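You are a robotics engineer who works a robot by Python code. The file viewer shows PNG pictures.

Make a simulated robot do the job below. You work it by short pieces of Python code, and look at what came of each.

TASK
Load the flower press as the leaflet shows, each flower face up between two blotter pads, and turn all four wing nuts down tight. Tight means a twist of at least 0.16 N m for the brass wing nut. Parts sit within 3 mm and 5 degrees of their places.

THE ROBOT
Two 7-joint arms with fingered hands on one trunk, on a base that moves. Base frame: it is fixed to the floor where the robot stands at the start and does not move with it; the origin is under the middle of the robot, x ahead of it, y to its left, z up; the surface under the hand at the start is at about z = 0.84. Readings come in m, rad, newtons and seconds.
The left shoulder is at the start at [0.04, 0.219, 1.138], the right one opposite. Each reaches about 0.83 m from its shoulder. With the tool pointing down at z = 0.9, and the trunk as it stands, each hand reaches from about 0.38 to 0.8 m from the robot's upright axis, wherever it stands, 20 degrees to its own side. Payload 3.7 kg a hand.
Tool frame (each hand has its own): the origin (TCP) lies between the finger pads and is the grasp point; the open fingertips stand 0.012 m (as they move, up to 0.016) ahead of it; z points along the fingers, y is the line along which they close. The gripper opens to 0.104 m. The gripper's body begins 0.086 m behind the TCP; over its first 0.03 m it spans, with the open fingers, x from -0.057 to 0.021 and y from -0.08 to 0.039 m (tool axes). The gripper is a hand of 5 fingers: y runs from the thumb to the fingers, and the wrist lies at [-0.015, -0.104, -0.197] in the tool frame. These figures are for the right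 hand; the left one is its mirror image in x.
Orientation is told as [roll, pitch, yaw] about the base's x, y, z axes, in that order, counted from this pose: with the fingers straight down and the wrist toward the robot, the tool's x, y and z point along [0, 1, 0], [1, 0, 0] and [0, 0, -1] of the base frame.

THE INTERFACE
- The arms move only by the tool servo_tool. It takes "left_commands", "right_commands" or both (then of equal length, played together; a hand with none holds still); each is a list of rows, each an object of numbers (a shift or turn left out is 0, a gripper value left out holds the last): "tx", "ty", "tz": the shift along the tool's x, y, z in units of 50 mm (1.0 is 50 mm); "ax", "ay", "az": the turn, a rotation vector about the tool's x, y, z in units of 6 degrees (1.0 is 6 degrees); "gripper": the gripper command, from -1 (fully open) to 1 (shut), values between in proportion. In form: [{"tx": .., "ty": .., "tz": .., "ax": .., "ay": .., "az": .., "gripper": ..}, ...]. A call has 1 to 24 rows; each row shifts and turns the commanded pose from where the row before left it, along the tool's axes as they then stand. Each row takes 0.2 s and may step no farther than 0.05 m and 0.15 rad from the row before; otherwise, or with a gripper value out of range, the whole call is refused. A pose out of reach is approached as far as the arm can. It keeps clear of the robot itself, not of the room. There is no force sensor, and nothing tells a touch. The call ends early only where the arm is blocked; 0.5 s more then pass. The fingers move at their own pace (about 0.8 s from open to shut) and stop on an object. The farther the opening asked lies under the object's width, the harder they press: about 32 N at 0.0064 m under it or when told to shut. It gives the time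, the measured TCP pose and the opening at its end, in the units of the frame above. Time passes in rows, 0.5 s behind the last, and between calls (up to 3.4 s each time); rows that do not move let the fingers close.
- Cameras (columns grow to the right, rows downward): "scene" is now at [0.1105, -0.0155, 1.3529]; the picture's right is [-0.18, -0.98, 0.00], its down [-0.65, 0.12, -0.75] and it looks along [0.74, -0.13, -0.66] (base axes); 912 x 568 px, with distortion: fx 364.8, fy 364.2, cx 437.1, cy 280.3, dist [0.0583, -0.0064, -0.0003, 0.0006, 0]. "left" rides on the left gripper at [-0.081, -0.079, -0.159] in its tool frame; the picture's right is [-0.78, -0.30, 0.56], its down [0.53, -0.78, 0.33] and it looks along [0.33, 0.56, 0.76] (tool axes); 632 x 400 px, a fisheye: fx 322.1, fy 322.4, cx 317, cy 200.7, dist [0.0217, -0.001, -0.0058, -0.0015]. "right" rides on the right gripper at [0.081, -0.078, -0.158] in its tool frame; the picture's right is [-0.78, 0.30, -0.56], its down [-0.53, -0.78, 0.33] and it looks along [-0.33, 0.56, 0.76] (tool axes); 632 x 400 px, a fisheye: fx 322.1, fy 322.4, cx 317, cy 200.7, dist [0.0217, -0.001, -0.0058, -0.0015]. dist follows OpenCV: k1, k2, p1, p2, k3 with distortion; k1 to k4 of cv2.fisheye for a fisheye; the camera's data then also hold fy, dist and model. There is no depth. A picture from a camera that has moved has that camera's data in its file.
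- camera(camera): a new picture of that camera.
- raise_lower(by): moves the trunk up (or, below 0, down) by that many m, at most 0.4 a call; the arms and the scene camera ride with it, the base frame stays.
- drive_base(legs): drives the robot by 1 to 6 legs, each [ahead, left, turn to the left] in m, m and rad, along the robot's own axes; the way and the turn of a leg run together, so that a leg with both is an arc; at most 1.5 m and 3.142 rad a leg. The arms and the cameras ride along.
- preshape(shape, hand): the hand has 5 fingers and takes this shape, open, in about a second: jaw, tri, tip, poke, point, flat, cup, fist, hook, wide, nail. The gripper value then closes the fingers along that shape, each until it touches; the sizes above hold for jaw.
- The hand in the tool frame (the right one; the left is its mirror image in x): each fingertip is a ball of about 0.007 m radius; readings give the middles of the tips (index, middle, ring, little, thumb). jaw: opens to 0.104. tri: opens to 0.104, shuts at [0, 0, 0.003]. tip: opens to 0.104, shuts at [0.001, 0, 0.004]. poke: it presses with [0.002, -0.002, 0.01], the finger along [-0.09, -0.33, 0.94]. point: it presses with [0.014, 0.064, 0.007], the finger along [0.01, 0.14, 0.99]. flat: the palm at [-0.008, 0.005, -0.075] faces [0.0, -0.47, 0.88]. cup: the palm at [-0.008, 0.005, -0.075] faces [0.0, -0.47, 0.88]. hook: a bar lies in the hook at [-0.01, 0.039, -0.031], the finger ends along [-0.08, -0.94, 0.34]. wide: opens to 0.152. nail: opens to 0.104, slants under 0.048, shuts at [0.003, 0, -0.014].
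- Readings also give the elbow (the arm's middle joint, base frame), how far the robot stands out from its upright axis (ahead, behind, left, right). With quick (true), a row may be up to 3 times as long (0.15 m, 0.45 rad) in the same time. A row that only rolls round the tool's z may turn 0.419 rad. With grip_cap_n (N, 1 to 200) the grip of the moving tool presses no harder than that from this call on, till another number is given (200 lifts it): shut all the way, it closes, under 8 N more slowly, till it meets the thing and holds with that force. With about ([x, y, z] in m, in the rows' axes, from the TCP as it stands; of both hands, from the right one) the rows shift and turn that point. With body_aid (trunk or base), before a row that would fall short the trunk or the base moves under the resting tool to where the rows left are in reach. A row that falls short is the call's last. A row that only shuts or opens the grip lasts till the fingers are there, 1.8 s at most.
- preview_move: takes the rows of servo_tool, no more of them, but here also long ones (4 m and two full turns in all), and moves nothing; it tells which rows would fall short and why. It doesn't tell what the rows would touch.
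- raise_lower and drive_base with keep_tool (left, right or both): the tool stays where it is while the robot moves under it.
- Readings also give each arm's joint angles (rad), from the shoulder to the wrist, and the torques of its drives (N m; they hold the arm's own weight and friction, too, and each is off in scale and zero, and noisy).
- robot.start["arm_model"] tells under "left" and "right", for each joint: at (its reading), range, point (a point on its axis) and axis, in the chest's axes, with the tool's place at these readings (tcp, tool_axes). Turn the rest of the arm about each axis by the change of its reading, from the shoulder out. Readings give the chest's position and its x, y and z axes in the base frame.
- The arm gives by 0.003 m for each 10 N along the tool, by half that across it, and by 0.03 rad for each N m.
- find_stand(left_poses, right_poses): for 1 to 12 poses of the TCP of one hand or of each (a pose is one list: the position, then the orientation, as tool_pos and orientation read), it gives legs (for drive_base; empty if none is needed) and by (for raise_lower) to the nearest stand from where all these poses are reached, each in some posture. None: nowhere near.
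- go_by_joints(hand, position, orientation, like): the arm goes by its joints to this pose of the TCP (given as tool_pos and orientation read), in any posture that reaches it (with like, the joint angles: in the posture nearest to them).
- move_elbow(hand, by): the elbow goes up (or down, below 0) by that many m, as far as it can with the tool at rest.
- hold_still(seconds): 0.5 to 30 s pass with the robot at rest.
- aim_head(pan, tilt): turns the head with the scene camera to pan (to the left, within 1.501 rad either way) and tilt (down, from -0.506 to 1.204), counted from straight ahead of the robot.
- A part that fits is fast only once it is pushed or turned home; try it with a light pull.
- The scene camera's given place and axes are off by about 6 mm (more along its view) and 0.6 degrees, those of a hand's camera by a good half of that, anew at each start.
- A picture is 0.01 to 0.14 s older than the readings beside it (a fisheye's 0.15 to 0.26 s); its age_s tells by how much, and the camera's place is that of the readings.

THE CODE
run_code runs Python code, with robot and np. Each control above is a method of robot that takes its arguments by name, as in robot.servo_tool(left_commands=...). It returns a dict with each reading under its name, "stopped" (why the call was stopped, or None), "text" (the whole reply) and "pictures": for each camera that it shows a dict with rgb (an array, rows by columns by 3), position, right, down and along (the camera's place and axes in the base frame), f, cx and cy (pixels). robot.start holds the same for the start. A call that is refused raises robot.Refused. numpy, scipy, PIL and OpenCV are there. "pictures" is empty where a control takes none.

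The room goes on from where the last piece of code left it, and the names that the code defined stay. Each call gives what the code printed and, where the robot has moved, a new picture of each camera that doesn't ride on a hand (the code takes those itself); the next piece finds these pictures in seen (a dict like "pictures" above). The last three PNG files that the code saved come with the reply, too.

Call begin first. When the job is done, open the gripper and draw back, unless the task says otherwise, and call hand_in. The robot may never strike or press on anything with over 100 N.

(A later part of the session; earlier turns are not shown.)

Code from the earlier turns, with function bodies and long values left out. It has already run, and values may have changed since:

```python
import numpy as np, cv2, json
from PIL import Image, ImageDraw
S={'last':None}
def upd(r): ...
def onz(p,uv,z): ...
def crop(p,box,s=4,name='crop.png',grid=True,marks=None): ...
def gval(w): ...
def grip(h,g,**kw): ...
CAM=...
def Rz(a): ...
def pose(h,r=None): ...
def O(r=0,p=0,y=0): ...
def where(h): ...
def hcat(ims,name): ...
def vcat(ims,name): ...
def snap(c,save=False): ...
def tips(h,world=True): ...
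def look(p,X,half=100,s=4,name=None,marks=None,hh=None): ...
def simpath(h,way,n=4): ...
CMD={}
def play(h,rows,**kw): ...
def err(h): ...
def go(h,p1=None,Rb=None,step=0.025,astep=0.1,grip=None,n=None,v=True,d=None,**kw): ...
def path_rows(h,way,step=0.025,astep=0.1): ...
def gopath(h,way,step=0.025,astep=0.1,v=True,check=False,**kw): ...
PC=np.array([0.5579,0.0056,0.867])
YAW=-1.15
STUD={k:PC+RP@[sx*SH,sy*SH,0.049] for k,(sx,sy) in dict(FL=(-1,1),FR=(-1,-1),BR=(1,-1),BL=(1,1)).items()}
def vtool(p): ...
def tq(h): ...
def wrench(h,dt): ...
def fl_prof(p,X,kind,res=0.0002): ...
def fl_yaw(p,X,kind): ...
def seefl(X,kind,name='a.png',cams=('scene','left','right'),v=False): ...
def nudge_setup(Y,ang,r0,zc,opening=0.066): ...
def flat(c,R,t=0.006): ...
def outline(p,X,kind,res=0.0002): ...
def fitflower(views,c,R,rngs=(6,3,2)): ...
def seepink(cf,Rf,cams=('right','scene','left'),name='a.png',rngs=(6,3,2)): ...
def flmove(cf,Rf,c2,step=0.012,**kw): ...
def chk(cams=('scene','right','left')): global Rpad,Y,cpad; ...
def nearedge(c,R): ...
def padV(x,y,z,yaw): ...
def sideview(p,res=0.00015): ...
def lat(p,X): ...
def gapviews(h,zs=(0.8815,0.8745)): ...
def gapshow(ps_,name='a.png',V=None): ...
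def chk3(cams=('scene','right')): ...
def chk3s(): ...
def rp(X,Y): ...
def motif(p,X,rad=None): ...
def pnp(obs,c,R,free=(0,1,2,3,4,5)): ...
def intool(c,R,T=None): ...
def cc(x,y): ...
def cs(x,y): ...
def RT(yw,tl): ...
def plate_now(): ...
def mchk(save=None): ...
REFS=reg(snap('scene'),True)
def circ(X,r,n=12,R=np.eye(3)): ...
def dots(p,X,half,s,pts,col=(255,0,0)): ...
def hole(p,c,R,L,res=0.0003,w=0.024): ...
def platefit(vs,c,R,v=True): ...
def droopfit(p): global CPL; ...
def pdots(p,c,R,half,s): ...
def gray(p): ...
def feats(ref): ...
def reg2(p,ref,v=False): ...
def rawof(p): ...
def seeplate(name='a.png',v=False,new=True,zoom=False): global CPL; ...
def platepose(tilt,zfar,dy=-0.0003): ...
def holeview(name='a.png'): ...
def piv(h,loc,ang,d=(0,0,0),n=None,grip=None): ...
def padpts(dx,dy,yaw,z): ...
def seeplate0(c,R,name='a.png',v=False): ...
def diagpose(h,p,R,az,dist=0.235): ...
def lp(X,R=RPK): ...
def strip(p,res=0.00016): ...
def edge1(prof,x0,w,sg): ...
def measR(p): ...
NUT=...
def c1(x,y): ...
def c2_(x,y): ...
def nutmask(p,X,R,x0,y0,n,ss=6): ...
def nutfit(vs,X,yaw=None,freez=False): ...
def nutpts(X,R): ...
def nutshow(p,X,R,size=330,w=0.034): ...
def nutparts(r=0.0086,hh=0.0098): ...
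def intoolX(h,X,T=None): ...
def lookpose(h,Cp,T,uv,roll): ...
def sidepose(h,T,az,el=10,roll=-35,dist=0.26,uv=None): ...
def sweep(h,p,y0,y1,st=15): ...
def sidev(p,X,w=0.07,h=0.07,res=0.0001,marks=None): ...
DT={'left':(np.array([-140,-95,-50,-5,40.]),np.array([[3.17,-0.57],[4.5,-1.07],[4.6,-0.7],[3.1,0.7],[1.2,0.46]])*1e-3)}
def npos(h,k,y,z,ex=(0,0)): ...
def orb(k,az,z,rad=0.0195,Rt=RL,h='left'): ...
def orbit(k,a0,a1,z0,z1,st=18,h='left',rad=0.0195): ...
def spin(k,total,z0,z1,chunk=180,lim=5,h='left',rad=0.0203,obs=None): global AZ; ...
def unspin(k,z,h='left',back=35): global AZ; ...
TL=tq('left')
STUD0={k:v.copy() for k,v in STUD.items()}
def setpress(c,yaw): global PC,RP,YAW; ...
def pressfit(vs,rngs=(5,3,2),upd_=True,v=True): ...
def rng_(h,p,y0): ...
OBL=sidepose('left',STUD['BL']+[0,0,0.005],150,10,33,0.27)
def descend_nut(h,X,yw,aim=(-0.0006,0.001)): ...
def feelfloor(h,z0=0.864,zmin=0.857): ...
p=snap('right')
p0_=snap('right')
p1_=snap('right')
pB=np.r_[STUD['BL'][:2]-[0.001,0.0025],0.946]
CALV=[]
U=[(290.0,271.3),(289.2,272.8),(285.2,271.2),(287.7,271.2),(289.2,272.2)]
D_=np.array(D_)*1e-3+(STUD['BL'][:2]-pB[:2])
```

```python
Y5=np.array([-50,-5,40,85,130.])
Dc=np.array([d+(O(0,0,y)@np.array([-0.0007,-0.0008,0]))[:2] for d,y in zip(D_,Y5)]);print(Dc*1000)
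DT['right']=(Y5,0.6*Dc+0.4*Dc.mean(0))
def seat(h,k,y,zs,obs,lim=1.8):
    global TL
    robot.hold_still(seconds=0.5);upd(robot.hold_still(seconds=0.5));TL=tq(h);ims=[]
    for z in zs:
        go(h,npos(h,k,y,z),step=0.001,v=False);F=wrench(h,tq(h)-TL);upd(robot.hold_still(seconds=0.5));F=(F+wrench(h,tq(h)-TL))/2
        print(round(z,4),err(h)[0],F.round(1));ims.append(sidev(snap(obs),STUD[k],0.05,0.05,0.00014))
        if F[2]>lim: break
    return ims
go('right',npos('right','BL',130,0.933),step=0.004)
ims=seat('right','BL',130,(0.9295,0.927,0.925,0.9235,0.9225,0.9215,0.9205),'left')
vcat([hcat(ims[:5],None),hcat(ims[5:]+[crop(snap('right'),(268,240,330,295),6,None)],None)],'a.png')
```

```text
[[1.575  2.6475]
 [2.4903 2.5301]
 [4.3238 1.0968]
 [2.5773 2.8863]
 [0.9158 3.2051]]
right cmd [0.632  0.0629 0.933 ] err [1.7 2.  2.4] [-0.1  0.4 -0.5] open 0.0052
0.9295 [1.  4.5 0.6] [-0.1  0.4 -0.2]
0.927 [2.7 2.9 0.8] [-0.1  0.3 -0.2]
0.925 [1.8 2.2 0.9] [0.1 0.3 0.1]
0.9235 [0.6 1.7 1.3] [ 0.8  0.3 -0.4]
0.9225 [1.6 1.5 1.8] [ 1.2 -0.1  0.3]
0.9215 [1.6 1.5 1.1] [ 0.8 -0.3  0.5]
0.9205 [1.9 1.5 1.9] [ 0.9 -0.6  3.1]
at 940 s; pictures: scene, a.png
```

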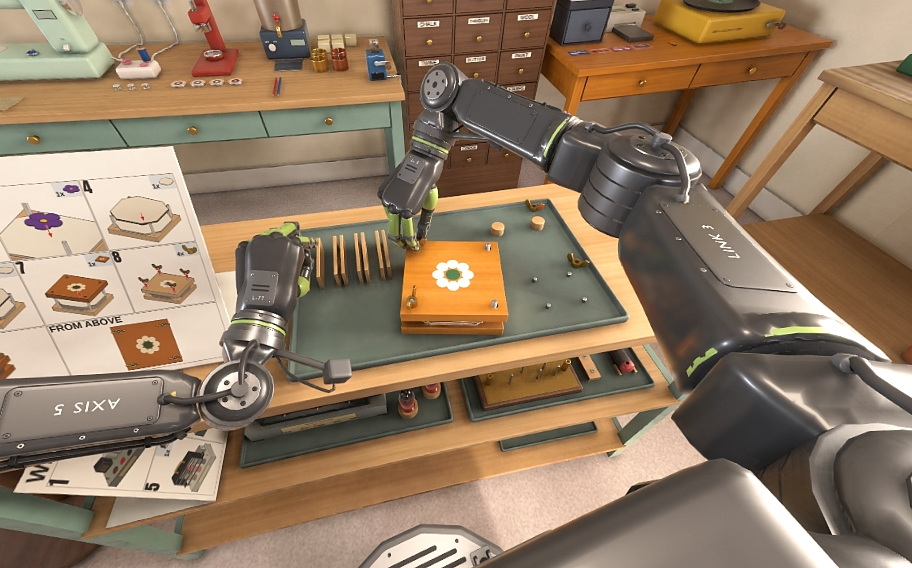

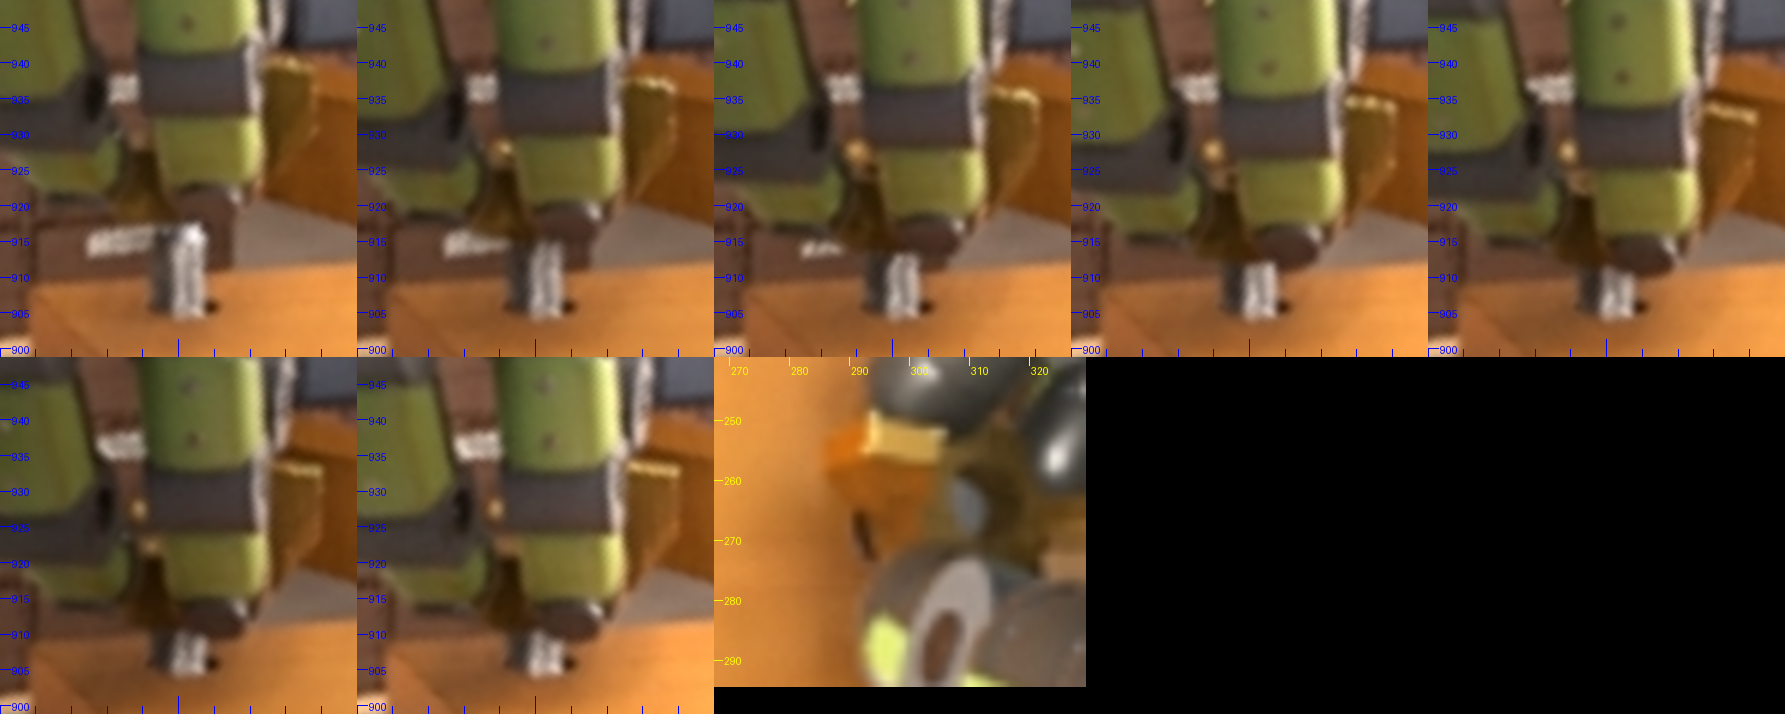

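```python
import time
src='''
def turn(h,k,y0,y1,z0,z1,astep=0.125):
    ys=np.linspace(y0,y1,5)[1:];zs=np.linspace(z0,z1,5)[1:]
    gopath(h,[(npos(h,k,y,z),O(0,0,y)) for y,z in zip(ys,zs)],astep=astep,v=False)
def release_back(h,k,y1,y0,z,lift=0.029):
    play(h,[{'gripper':gval(0.026)}])
    gopath(h,[(npos(h,k,y1,z+lift),O(0,0,y1))]+[(npos(h,k,y,z+lift),O(0,0,y)) for y in np.linspace(y1,y0,5)[1:]],step=0.012,astep=0.145,v=False)
def regrip(h,k,y0,z,cap=7):
    T=tq(h);go(h,npos(h,k,y0,z),O(0,0,y0),step=0.008,v=False);F=wrench(h,tq(h)-T)
    if F[2]>3.5: raise RuntimeError('contact on the way down %s'%F)
    play(h,[{'gripper':1.0}],grip_cap_n=cap)
def checkpress(tol=0.002):
    old=STUD['FL'].copy(),STUD['BR'].copy(),STUD['BL'].copy()
    r=pressfit([reg2(snap('scene'),REFS)],upd_=False)
    if r is None: return True
    cb,yaw=r;d=np.linalg.norm((cb-PC)[:2])+abs(np.radians(yaw-YAW))*0.0875
    if d>0.0007: setpress(cb,yaw)
    return d<tol
'''
exec(src);open('lib.py','a').write(src)
t0=time.time();ims=[];ir=[]
ZG=0.921
turn('right','BL',130,-50,ZG,ZG-0.0005);ZG-=0.0005;print(err('right'),tips('right',False)[[0,1,4]])
robot.hold_still(seconds=0.5);ims.append(sidev(snap('left'),STUD['BL'],0.06,0.05,0.00013));ir.append(crop(snap('right'),(268,230,360,295),5,None))
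release_back('right','BL',-50,135,ZG)
robot.hold_still(seconds=0.5);ims.append(sidev(snap('left'),STUD['BL'],0.06,0.05,0.00013));ir.append(crop(snap('right'),(248,230,340,295),5,None))
print(checkpress(), time.time()-t0)
vcat([hcat(ims,None),hcat(ir,None)],'a.png')
```

```text
(array([-0.2,  4.3,  3.3]), array([ 0.1,  0.6, -0.8])) [[ 0.0085  0.01    0.0049]
 [-0.008   0.0124  0.0026]
 [-0.0003 -0.0121  0.0033]]
press [ 1.9 13.7] dyaw -12.07 n 54 1 res 0.07
True 32.23748970031738
at 956 s; pictures: scene, a.png
```

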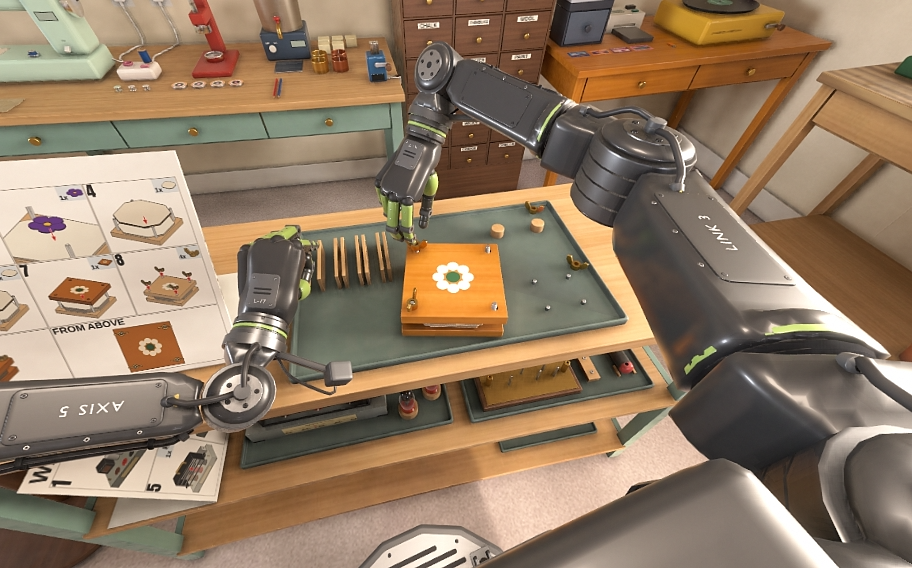

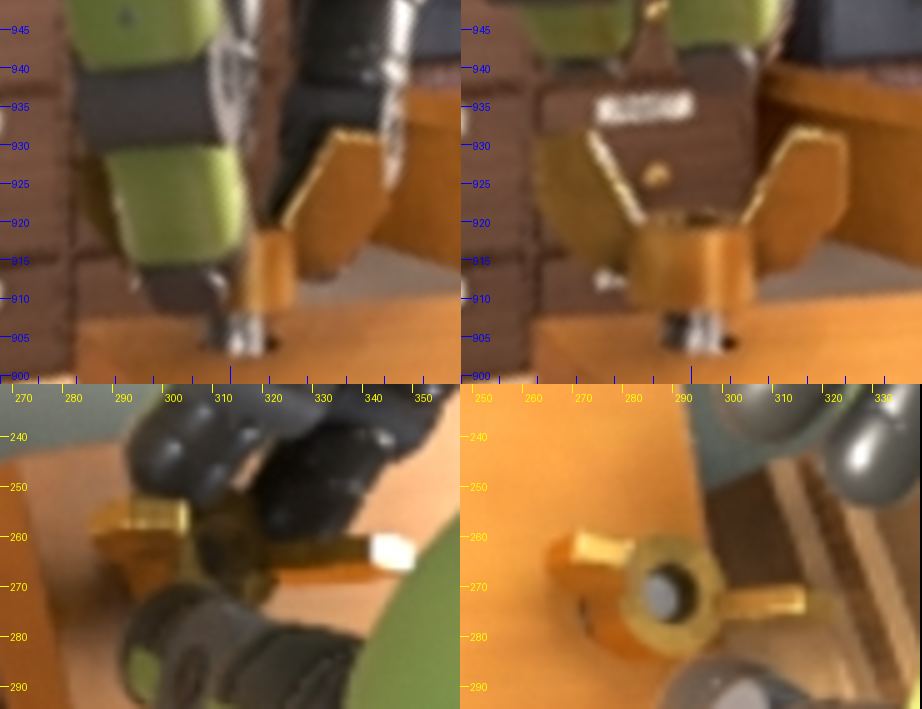

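```python
def strokes(h,k,n,y0,y1,obs,dz=0.00045,zmin=0.9175):
    global ZG
    out=[]
    for i in range(n):
        regrip(h,k,y0,ZG)
        z1=max(ZG-dz,zmin);turn(h,k,y0,y1,ZG,z1);ZG=z1
        e=err(h);tp=tips(h,False)[[0,1,4]]
        release_back(h,k,y1,y0,ZG)
        robot.hold_still(seconds=0.5);print(i,*e,(tp*1000).round(0).tolist(),end=' ')
        out.append((sidev(snap(obs),STUD[k],0.05,0.04,0.00016),look(snap(h),STUD[k],39,4)))
        if not checkpress(): print('press moved');break
    vcat([hcat([o[0] for o in out],None),hcat([o[1] for o in out],None)],'a.png')
ZG=0.9212
strokes('right','BL',5,135,-50,'left')
```

```text
0 [2.  3.7 2.3] [ 0.2  0.5 -0.6] [[9.0, 10.0, 5.0], [-9.0, 11.0, 3.0], [-1.0, -13.0, 3.0]] press [ 1.6 13.5] dyaw -12.25 n 53 1 res 0.1
1 [1.8 1.2 2.2] [ 0.   0.4 -0.6] [[9.0, 10.0, 4.0], [-9.0, 13.0, 5.0], [1.0, -11.0, 2.0]] press [ 1.1 13.4] dyaw -12.96 n 54 1 res 0.06
press moved
at 991 s; pictures: scene, a.png
```

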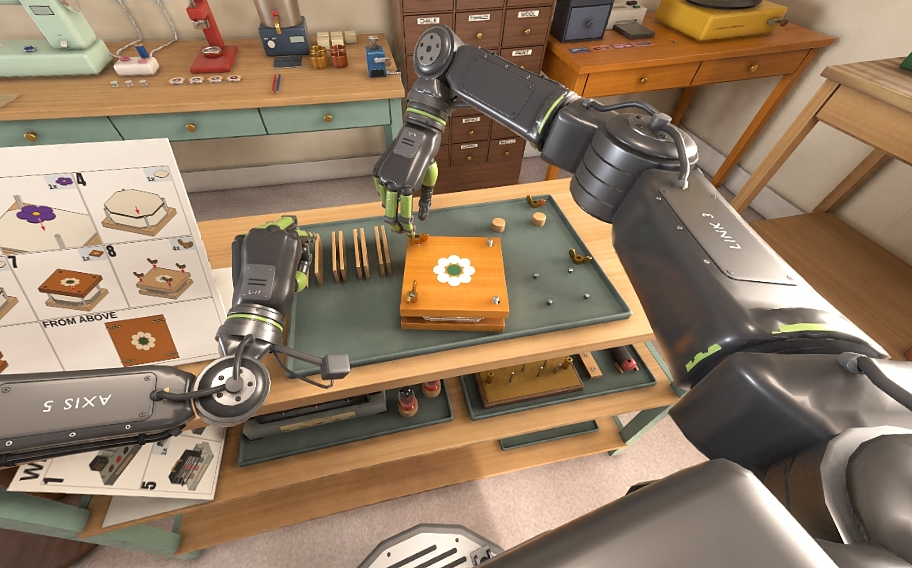

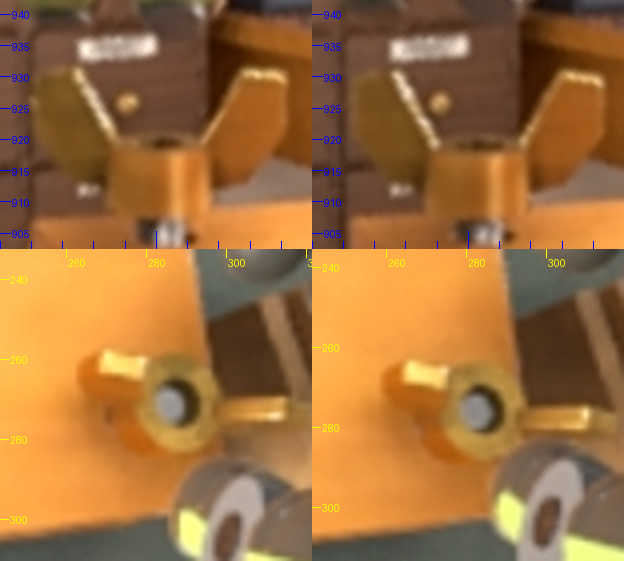

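```python
def strokes(h,k,n,y0,y1,obs,dz=0.00045,zmin=0.9175,drag=0.005):
    global ZG
    out=[]
    for i in range(n):
        regrip(h,k,y0,ZG)
        z1=max(ZG-dz,zmin);turn(h,k,y0,y1,ZG,z1);ZG=z1
        e=err(h);tp=tips(h,False)[[0,1,4]]
        d=(STUD0[k]-STUD[k])*[1,1,0];L=np.linalg.norm(d)
        if drag and L>0.002:
            d*=min(drag,L+0.001)/L;go(h,d=d,step=0.0015,v=False);STUD[k]=STUD[k]+0.7*d
        release_back(h,k,y1,y0,ZG)
        robot.hold_still(seconds=0.5);print(i,*e,(tp*1000).round(0).tolist(),end=' ')
        ok=checkpress(0.007);setpress(PC,YAW)
        out.append((sidev(snap(obs),STUD[k]-[0,0,0.003],0.05,0.04,0.00016),look(snap(h),STUD[k],39,4)))
        if not ok: print('press moved');break
    vcat([hcat([o[0] for o in out],None),hcat([o[1] for o in out],None)],'a.png')
strokes('right','BL',3,135,-50,'left');print(STUD['BL']-STUD0['BL'])
```

```text
0 [1.2 3.6 6.4] [ 0.3 -0.1 -0.6] [[8.0, 4.0, 5.0], [-9.0, 11.0, 5.0], [0.0, -6.0, 1.0]] press [-1.  13.1] dyaw -12.24 n 53 1 res 0.08
1 [3.  3.  7.6] [ 0.4 -0.5 -0.6] [[8.0, 3.0, 3.0], [-9.0, 11.0, 5.0], [0.0, -8.0, 0.0]] press [-2.8 13. ] dyaw -12.07 n 53 1 res 0.06
2 [1.8 4.7 6. ] [ 0.5 -0.2 -0.7] [[8.0, 3.0, 3.0], [-9.0, 12.0, 4.0], [-0.0, -6.0, 1.0]] press [-4.9 12.5] dyaw -10.87 n 52 1 res 0.06
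[ 0.0054 -0.0004  0.0003]
at 1048 s; pictures: scene, a.png
```

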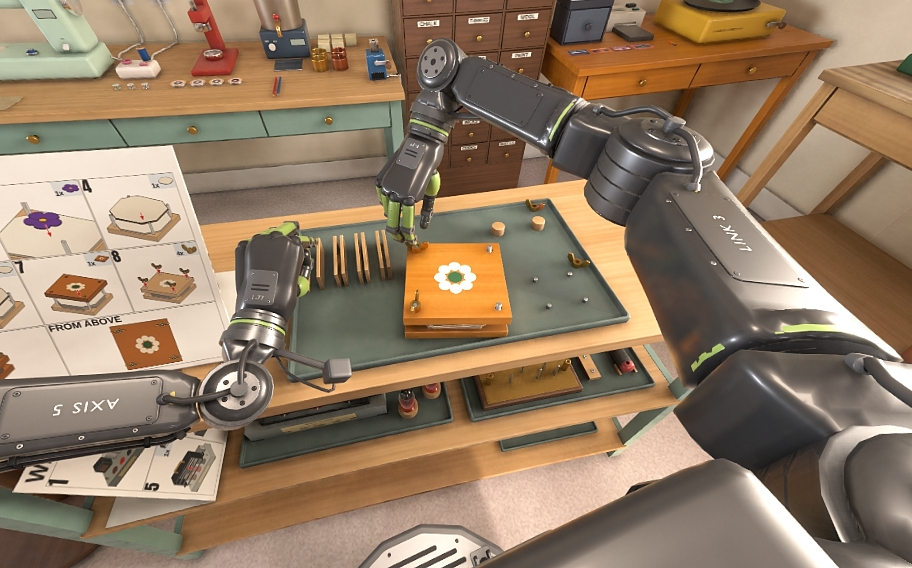

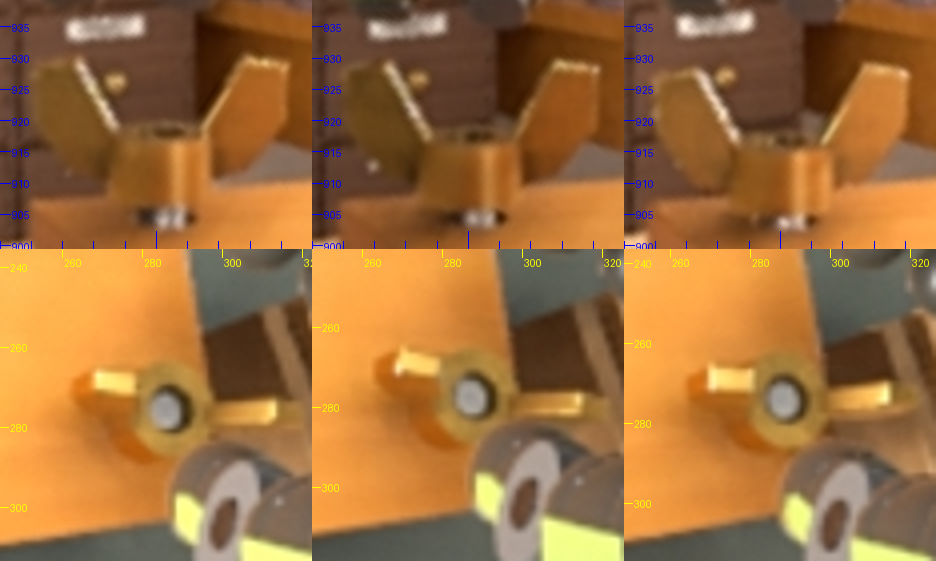

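```python
go('right',d=(0,0,0.012))
upd(robot.preshape(shape='tip',hand='right'))
grip('right',gval(0.022),grip_cap_n=200);upd(robot.hold_still(seconds=0.5));print(tips('right',False))
pr_=snap('right');ps_=reg2(snap('scene'),REFS)
print(sweep('right',np.r_[STUD['BL'][:2],0.92],135,160));
hcat([look(pr_,STUD['BL'],70,4,marks=[STUD['BL']]),look(ps_,np.array([0.46,-0.04,0.86]),35,8),sidev(snap('left'),STUD['BL']+[0,0,0.02],0.1,0.09,0.00016)],'a.png')
```

```text
right cmd [0.6246 0.0624 0.96  ] err [0.  2.2 4.4] [ 0.4  0.8 -0.4] open 0.0275
right open 0.0215
[[-0.0007  0.0179  0.0037]
 [-0.0087 -0.0046 -0.0471]
 [-0.0254 -0.0068 -0.0553]
 [-0.0364 -0.0078 -0.0615]
 [-0.0004 -0.0192  0.0031]]
every row is in reach
at 1052 s; pictures: scene, a.png
```

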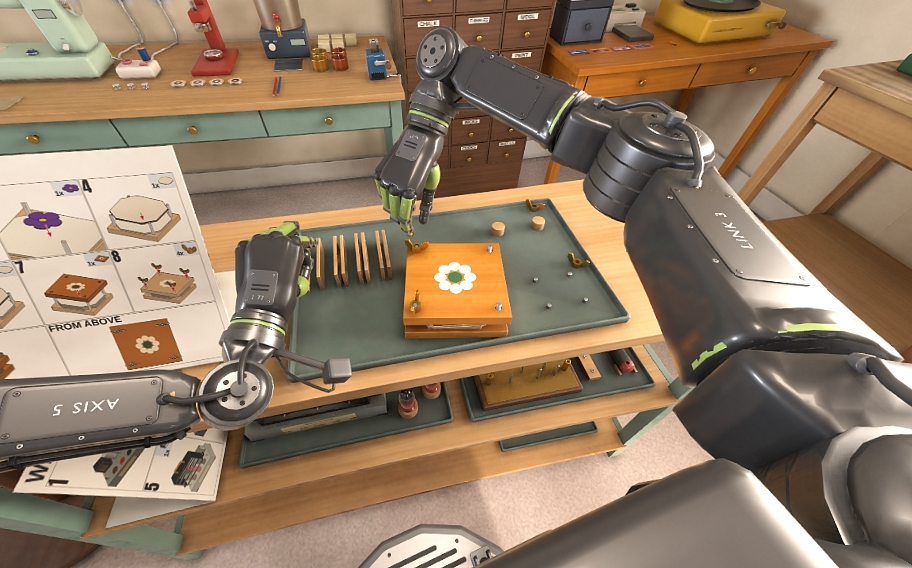

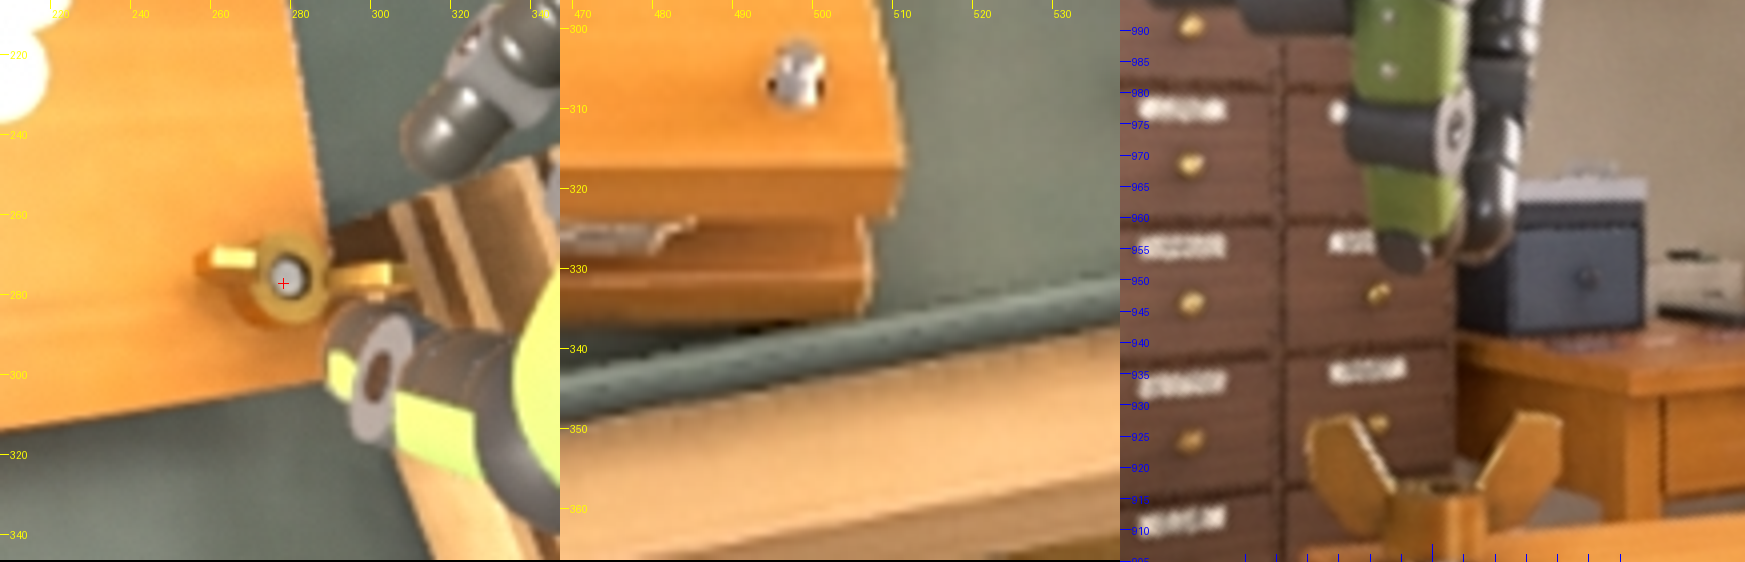

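```python
src='''
def crank(h,k,y0,y1,z,obs=None,back=12,lift=0.024,ynext=None,pics=None):
    T=tq(h);go(h,npos(h,k,y0,z),O(0,0,y0),step=0.008,v=False);F=wrench(h,tq(h)-T)
    if F[2]>3.5: raise RuntimeError('contact on the way down %s'%F)
    turn(h,k,y0,y1,z,z-0.0005)
    e=err(h);tp=(tips(h,False)[[0,4]]*1000).round(1).tolist()
    if pics is not None:
        robot.hold_still(seconds=0.5);pics.append((sidev(snap(obs),STUD[k],0.06,0.05,0.00016),look(snap(h),STUD[k],47,4)))
    yn=y0 if ynext is None else ynext
    gopath(h,[(npos(h,k,y1+back,z),O(0,0,y1+back)),(npos(h,k,y1+back,z+lift),O(0,0,y1+back))]+[(npos(h,k,y,z+lift),O(0,0,y)) for y in np.linspace(y1+back,yn,5)[1:]],step=0.012,astep=0.145,v=False)
    robot.hold_still(seconds=0.5);print(*e,tp,end=' ')
    ok=checkpress(0.004)
    if pics is not None: pics.append((sidev(snap(obs),STUD[k]-[0,0,0.003],0.06,0.05,0.00016),look(snap(h),STUD[k],47,4)))
    return ok
def showpics(P,name='a.png'): vcat([hcat([o[0] for o in P],None),hcat([o[1] for o in P],None)],name)
'''
exec(src);open('lib.py','a').write(src)
go('right',npos('right','BL',120,0.946),O(0,0,120))
P=[];crank('right','BL',120,-42,0.921,'left',ynext=156,pics=P);showpics(P)
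```

```text
right cmd [0.6247 0.0629 0.946 ] err [-0.9  2.3  5.1] [ 0.   0.6 -0.6] open 0.0214
[-1.3  4.3  6.8] [-0.   0.5 -0.8] [[1.2, 15.0, 3.6], [0.9, -18.3, 3.9]] press [-4.  11.3] dyaw -12.06 n 51 1 res 0.09
at 1067 s; pictures: scene, a.png
```

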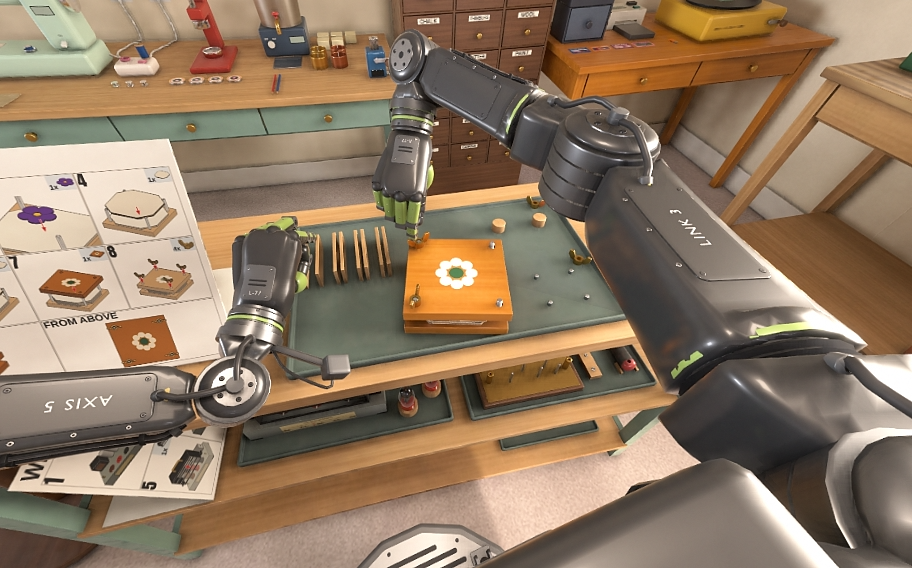

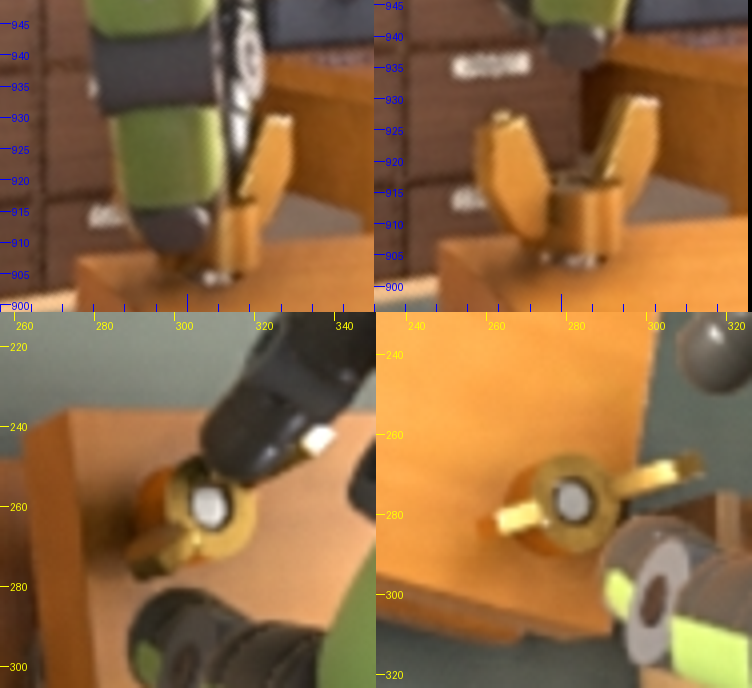

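```python
src='''
def rebias(h,g=0.7):
    p,R=pose(h);CMD[h]=(CMD[h][0]+g*(p-CMD[h][0]),CMD[h][1])
def crank(h,k,y0,y1,z,obs=None,back=12,lift=0.026,ynext=None,pics=None):
    rebias(h,0.6);go(h,npos(h,k,y0,z+0.018),O(0,0,y0),step=0.008,v=False);rebias(h,0.5)
    T=tq(h);go(h,npos(h,k,y0,z),O(0,0,y0),step=0.008,v=False);F=wrench(h,tq(h)-T)
    if F[2]>3.5: raise RuntimeError('contact on the way down %s'%F)
    e0=err(h)[0]
    turn(h,k,y0,y1,z,z-0.0005)
    e=err(h)[0];tp=(tips(h,False)[[0,4]]*1000).round(1).tolist()
    if pics is not None:
        robot.hold_still(seconds=0.5);pics.append((sidev(snap(obs),STUD[k],0.06,0.05,0.00019),look(snap(h),STUD[k],39,4)))
    yn=y0 if ynext is None else ynext
    gopath(h,[(npos(h,k,y1+back,z),O(0,0,y1+back)),(npos(h,k,y1+back,z+lift),O(0,0,y1+back))]+[(npos(h,k,y,z+lift),O(0,0,y)) for y in np.linspace(y1+back,yn,5)[1:]],step=0.012,astep=0.145,v=False)
    robot.hold_still(seconds=0.5);print(e0,e,tp,err(h)[0],end=' ')
    ok=checkpress(0.004)
    if pics is not None: pics.append((sidev(snap(obs),STUD[k]-[0,0,0.003],0.06,0.05,0.00019),look(snap(h),STUD[k],39,4)))
    return ok
'''
exec(src);open('lib.py','a').write(src)
DT['right']=(np.array([-50,-5,40,85,130.]),np.array([[0.2,0.6],[0.4,0.4],[0.9,-0.2],[0.5,0.2],[0,0.2]])*1e-3)
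rebias('right',1.0)
P=[]
for i in range(2):
    if not crank('right','BL',156,-42,0.9222-0.0006*i,'left',pics=P): break
showpics(P)
```

```text
[ 0.2 -0.5 -0.2] [-1.  -1.2 -0.1] [[0.3, 17.0, 4.1], [-0.3, -18.4, 2.6]] [0.7 0.  0.7] press [-3.3 10.5] dyaw -12.08 n 51 1 res 0.07
[-0.7  0.6  1.1] [-0.8  0.8  3.2] [[-1.0, 18.0, 3.9], [-0.2, -18.9, 2.1]] [-0.6 -0.9  2.8] press [6.8 1.1] dyaw -22.12 n 52 1 res 0.09
at 1100 s; pictures: scene, a.png
```

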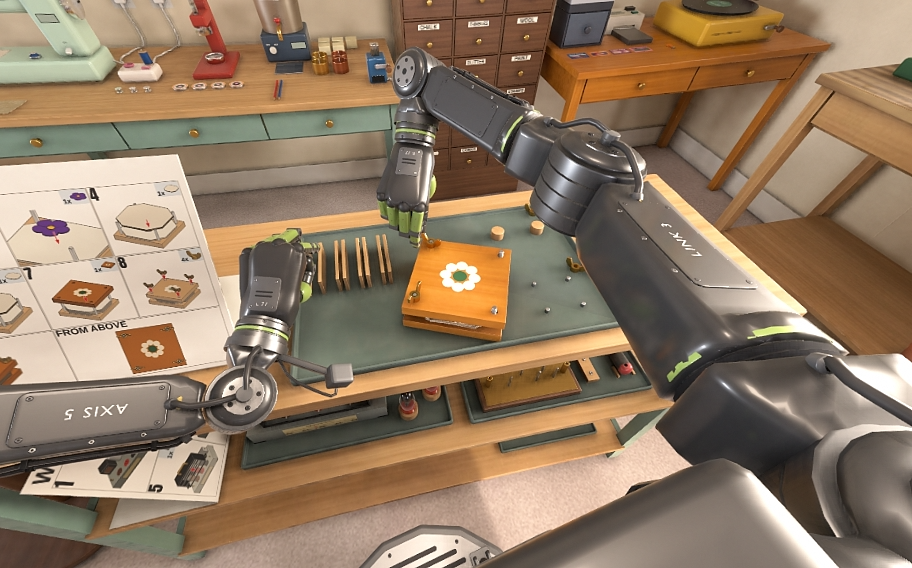

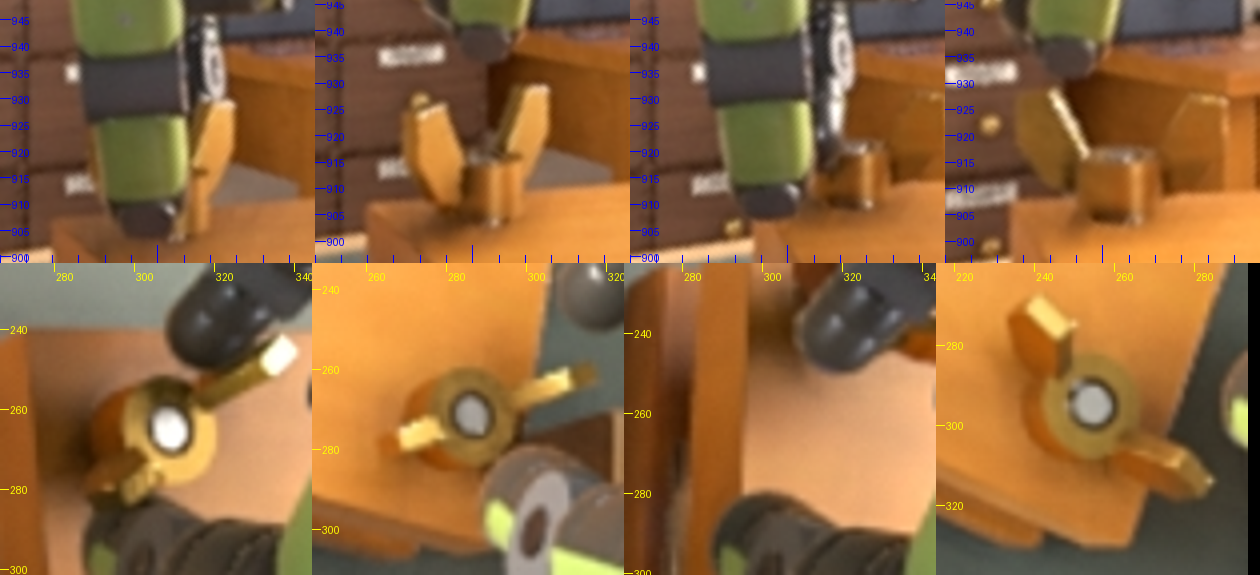

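```python
print(STUD)
go('right',d=(0,0,0.04),step=0.015)
r_=pressfit([reg2(snap('scene'),REFS)])
OB2=sidepose('left',np.r_[STUD['BL'][:2],0.905],163,4,55,0.25);print(OB2[0],OB2[0]+OB2[1]@CAM['left'][0])
simpath('left',[OB2])
print(robot.preview_move(left_commands=path_rows('left',[OB2],0.3,0.5))['text'])
cam=OB2[0]+OB2[1]@CAM['left'][0]
print('hand box z min',min((OB2[0]+OB2[1]@np.array([x,y,z]))[2] for x in(-0.023,0.058) for y in(-0.055,0.041) for z in(-0.129,0.01)))
```

```text
{'FL': array([0.5323, 0.0881, 0.9163]), 'FR': array([ 0.4834, -0.0257,  0.9163]), 'BR': array([ 0.5971, -0.0746,  0.9163]), 'BL': array([0.646 , 0.0391, 0.9163])}
right cmd [0.629  0.062  0.9876] err [-1.9 -0.2  2.2] [ 0.3  0.6 -0.7] open 0.0218
press [5.8 1. ] dyaw -22.09 n 53 1 res 0.07
[0.5834 0.1595 0.9898] [0.4065 0.112  0.9224]
[0.5834 0.1595 0.9898] z [ 0.98  0.02 -0.22] [ 1.38  0.23 -2.08  1.91 -0.79 -1.62  1.61] err 0.0000 elbow [0.38 0.47 1.08] wrist [0.37 0.21 0.94]
every row is in reach
left fingertips at the last pose, as now bent (base frame): [[0.73, 0.118, 0.988], [0.686, 0.142, 0.999], [0.681, 0.16, 1.004], [0.679, 0.173, 1.008], [0.687, 0.127, 0.993]]
hand box z min 0.9294299628551754
at 1102 s; pictures: scene
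```

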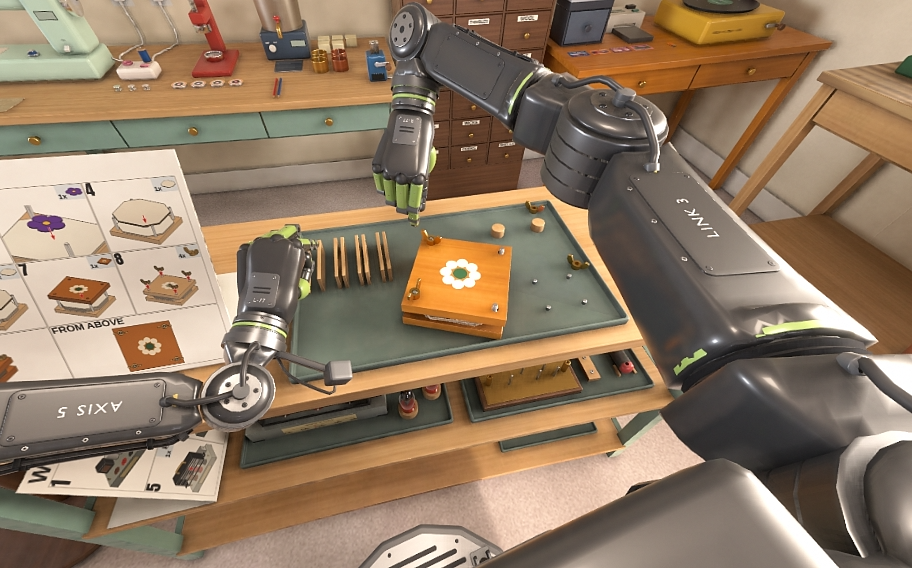

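```python
OB2=sidepose('left',np.r_[STUD['BL'][:2],0.905],147,1,58,0.27);print(OB2[0],OB2[0]+OB2[1]@CAM['left'][0])
print('hand box z min',min((OB2[0]+OB2[1]@np.array([x,y,z]))[2] for x in(-0.023,0.058) for y in(-0.055,0.041) for z in(-0.129,0.01)))
simpath('left',[OB2])
gopath('left',[OB2],step=0.015,astep=0.1,check=True)
robot.hold_still(seconds=0.5);pl_=snap('left');print(pl_['position'])
vcat([hcat([sidev(pl_,np.r_[STUD[k][:2],0.905],0.06,0.045,0.00007) for k in ('FL','BL')],None),hcat([sidev(pl_,np.r_[PC[:2],0.88],0.24,0.1,0.00022),Image.fromarray(pl_['rgb'])],None)],'a.png')
```

```text
[0.5963 0.1815 0.9901] [0.4186 0.1861 0.9097]
hand box z min 0.9296720684171279
[0.5963 0.1815 0.9901] z [ 0.96 -0.25 -0.15] [ 1.45  0.42 -2.17  1.86 -1.09 -1.33  1.93] err 0.0000 elbow [0.36 0.53 1.1 ] wrist [0.41 0.29 0.93]
left cmd [0.5963 0.1815 0.9901] err [ 2.2 -2.8  1.6] [-0.2 -0.2 -0.1] open 0.0004
[0.4246 0.1875 0.9107]
at 1104 s; pictures: scene, a.png
```

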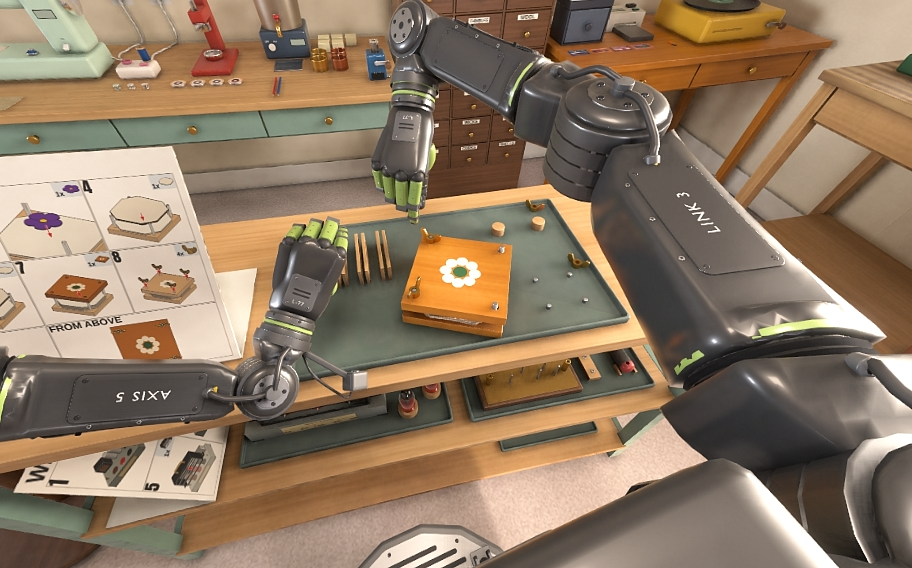

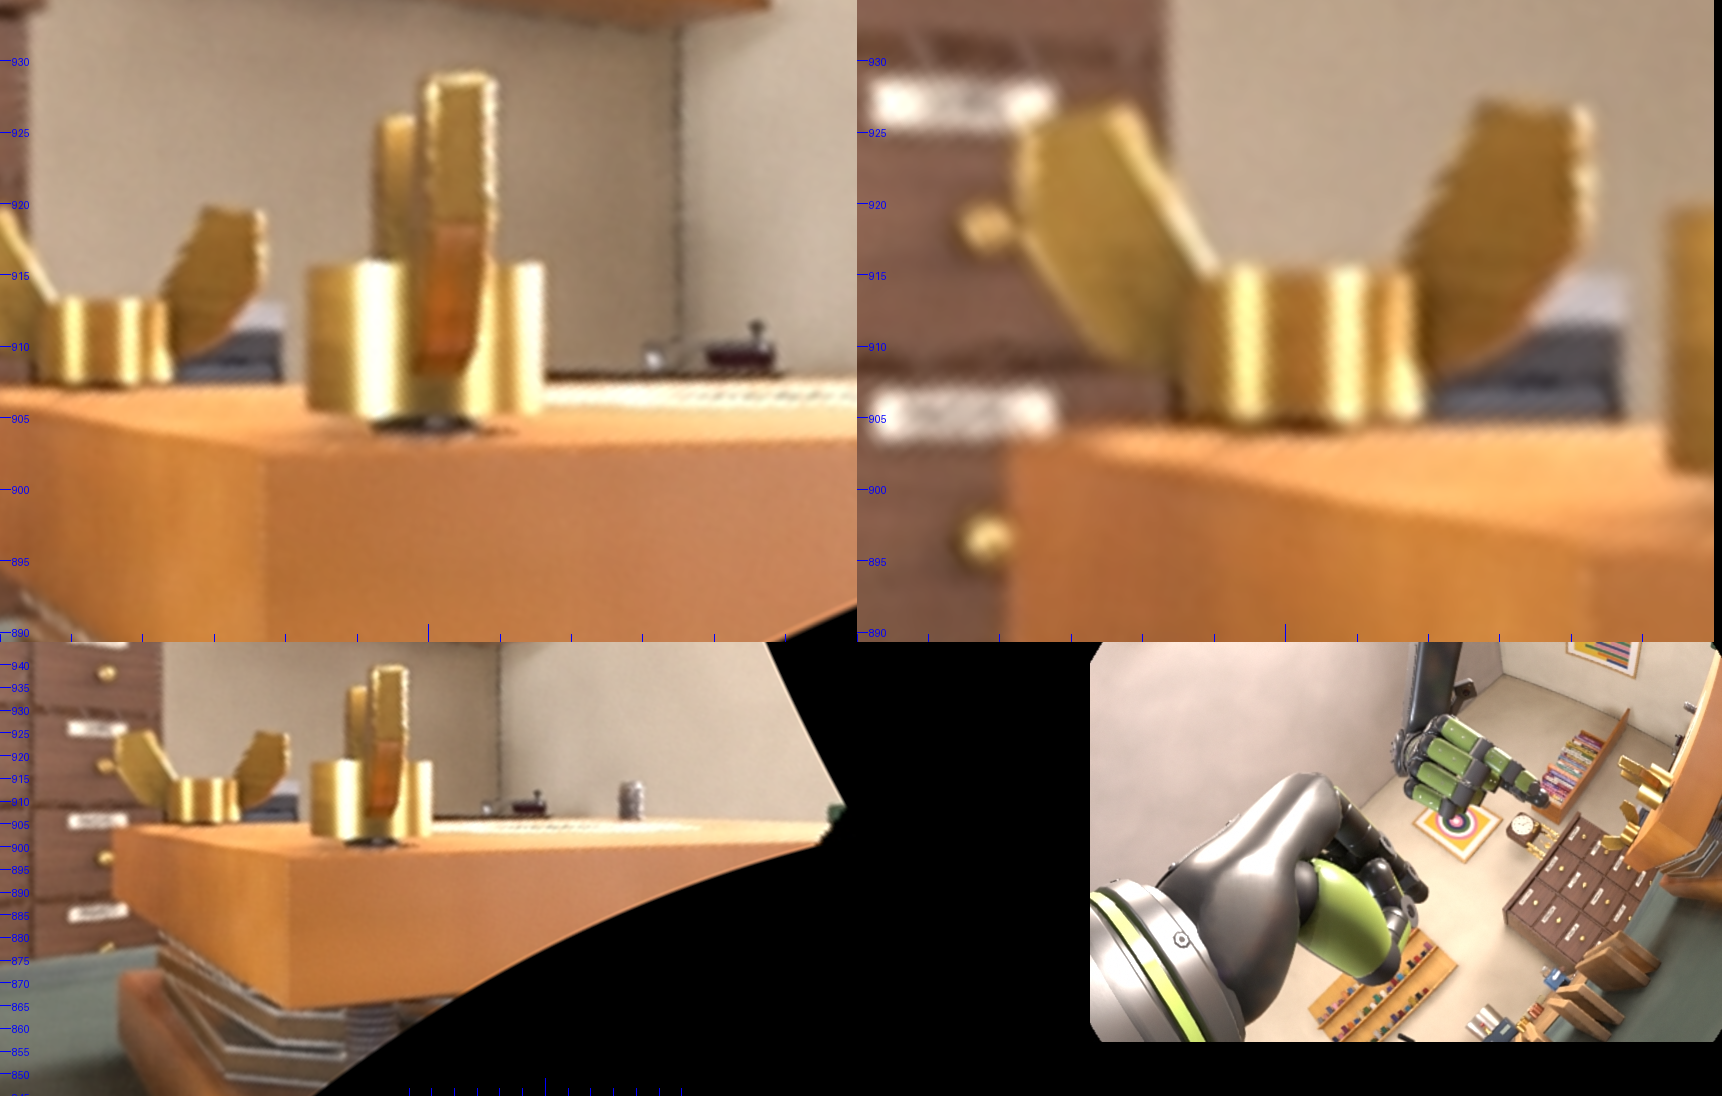

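```python
gopath('left',[(OB2[0]+[-0.01,0.03,0.06],OBL[1])],step=0.02,check=True)
rebias('right',1.0)
W_=[((0.64,0.0,1.0),O(0,0,90)),((0.68,-0.12,0.98),O(0,0,20)),((0.742,-0.222,0.94),O(0,0,-43))]
simpath('right',W_)
gopath('right',W_,step=0.03,astep=0.14,check=True)
grip('right',gval(0.013));rebias('right')
go('right',(0.742,-0.222,0.905),step=0.012)
robot.hold_still(seconds=0.5);pr_=snap('right');where('right')
X,yw=nutfit([pr_],NUT['D'],47);print(X,yw,intoolX('right',X))
hcat([nutshow(pr_,X,Rz(yw),600,0.05),Image.fromarray(pr_['rgb'])],'a.png')
```

```text
left cmd [0.5863 0.2115 1.0501] err [ 0.9  0.3 -0.9] [-0.1 -0.1  0.1] open 0.0004
[0.64 0.   1.  ] z [ 0.  0. -1.] [ 1.69  0.83 -1.59  1.28  2.17 -1.31 -1.03] err 0.0001 elbow [ 0.4  -0.25  1.17] wrist [ 0.66 -0.1   1.2 ]
[ 0.68 -0.12  0.98] z [ 0.  0. -1.] [ 1.87  1.12 -1.86  1.59  1.52 -0.92  0.3 ] err 0.0000 elbow [ 0.33 -0.32  1.18] wrist [ 0.59 -0.17  1.18]
[ 0.742 -0.222  0.94 ] z [ 0.  0. -1.] [ 1.8   0.9  -1.98  1.25  1.14 -1.21  1.37] err 0.0002 elbow [ 0.39 -0.27  1.18] wrist [ 0.66 -0.16  1.14]
right cmd [ 0.742 -0.222  0.94 ] err [-3.6  3.5 -3.3] [ 0.4  0.7 -0.4] open 0.0218
right open 0.0114
right cmd [ 0.742 -0.222  0.905] err [ 1.3 -2.  -1.1] [ 0.3  0.7 -0.4] open 0.0115
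right [ 0.7433 -0.224   0.9039] [ -0.3   0.7 -43.4] open 0.0115 q [1.686, 0.901, -1.887, 1.227, 1.08, -1.201, 1.375]
[ 0.7528 -0.2135  0.849 ] 51.022772646803986 [14.5  0.4 54.8]
at 1115 s; pictures: scene, a.png
```

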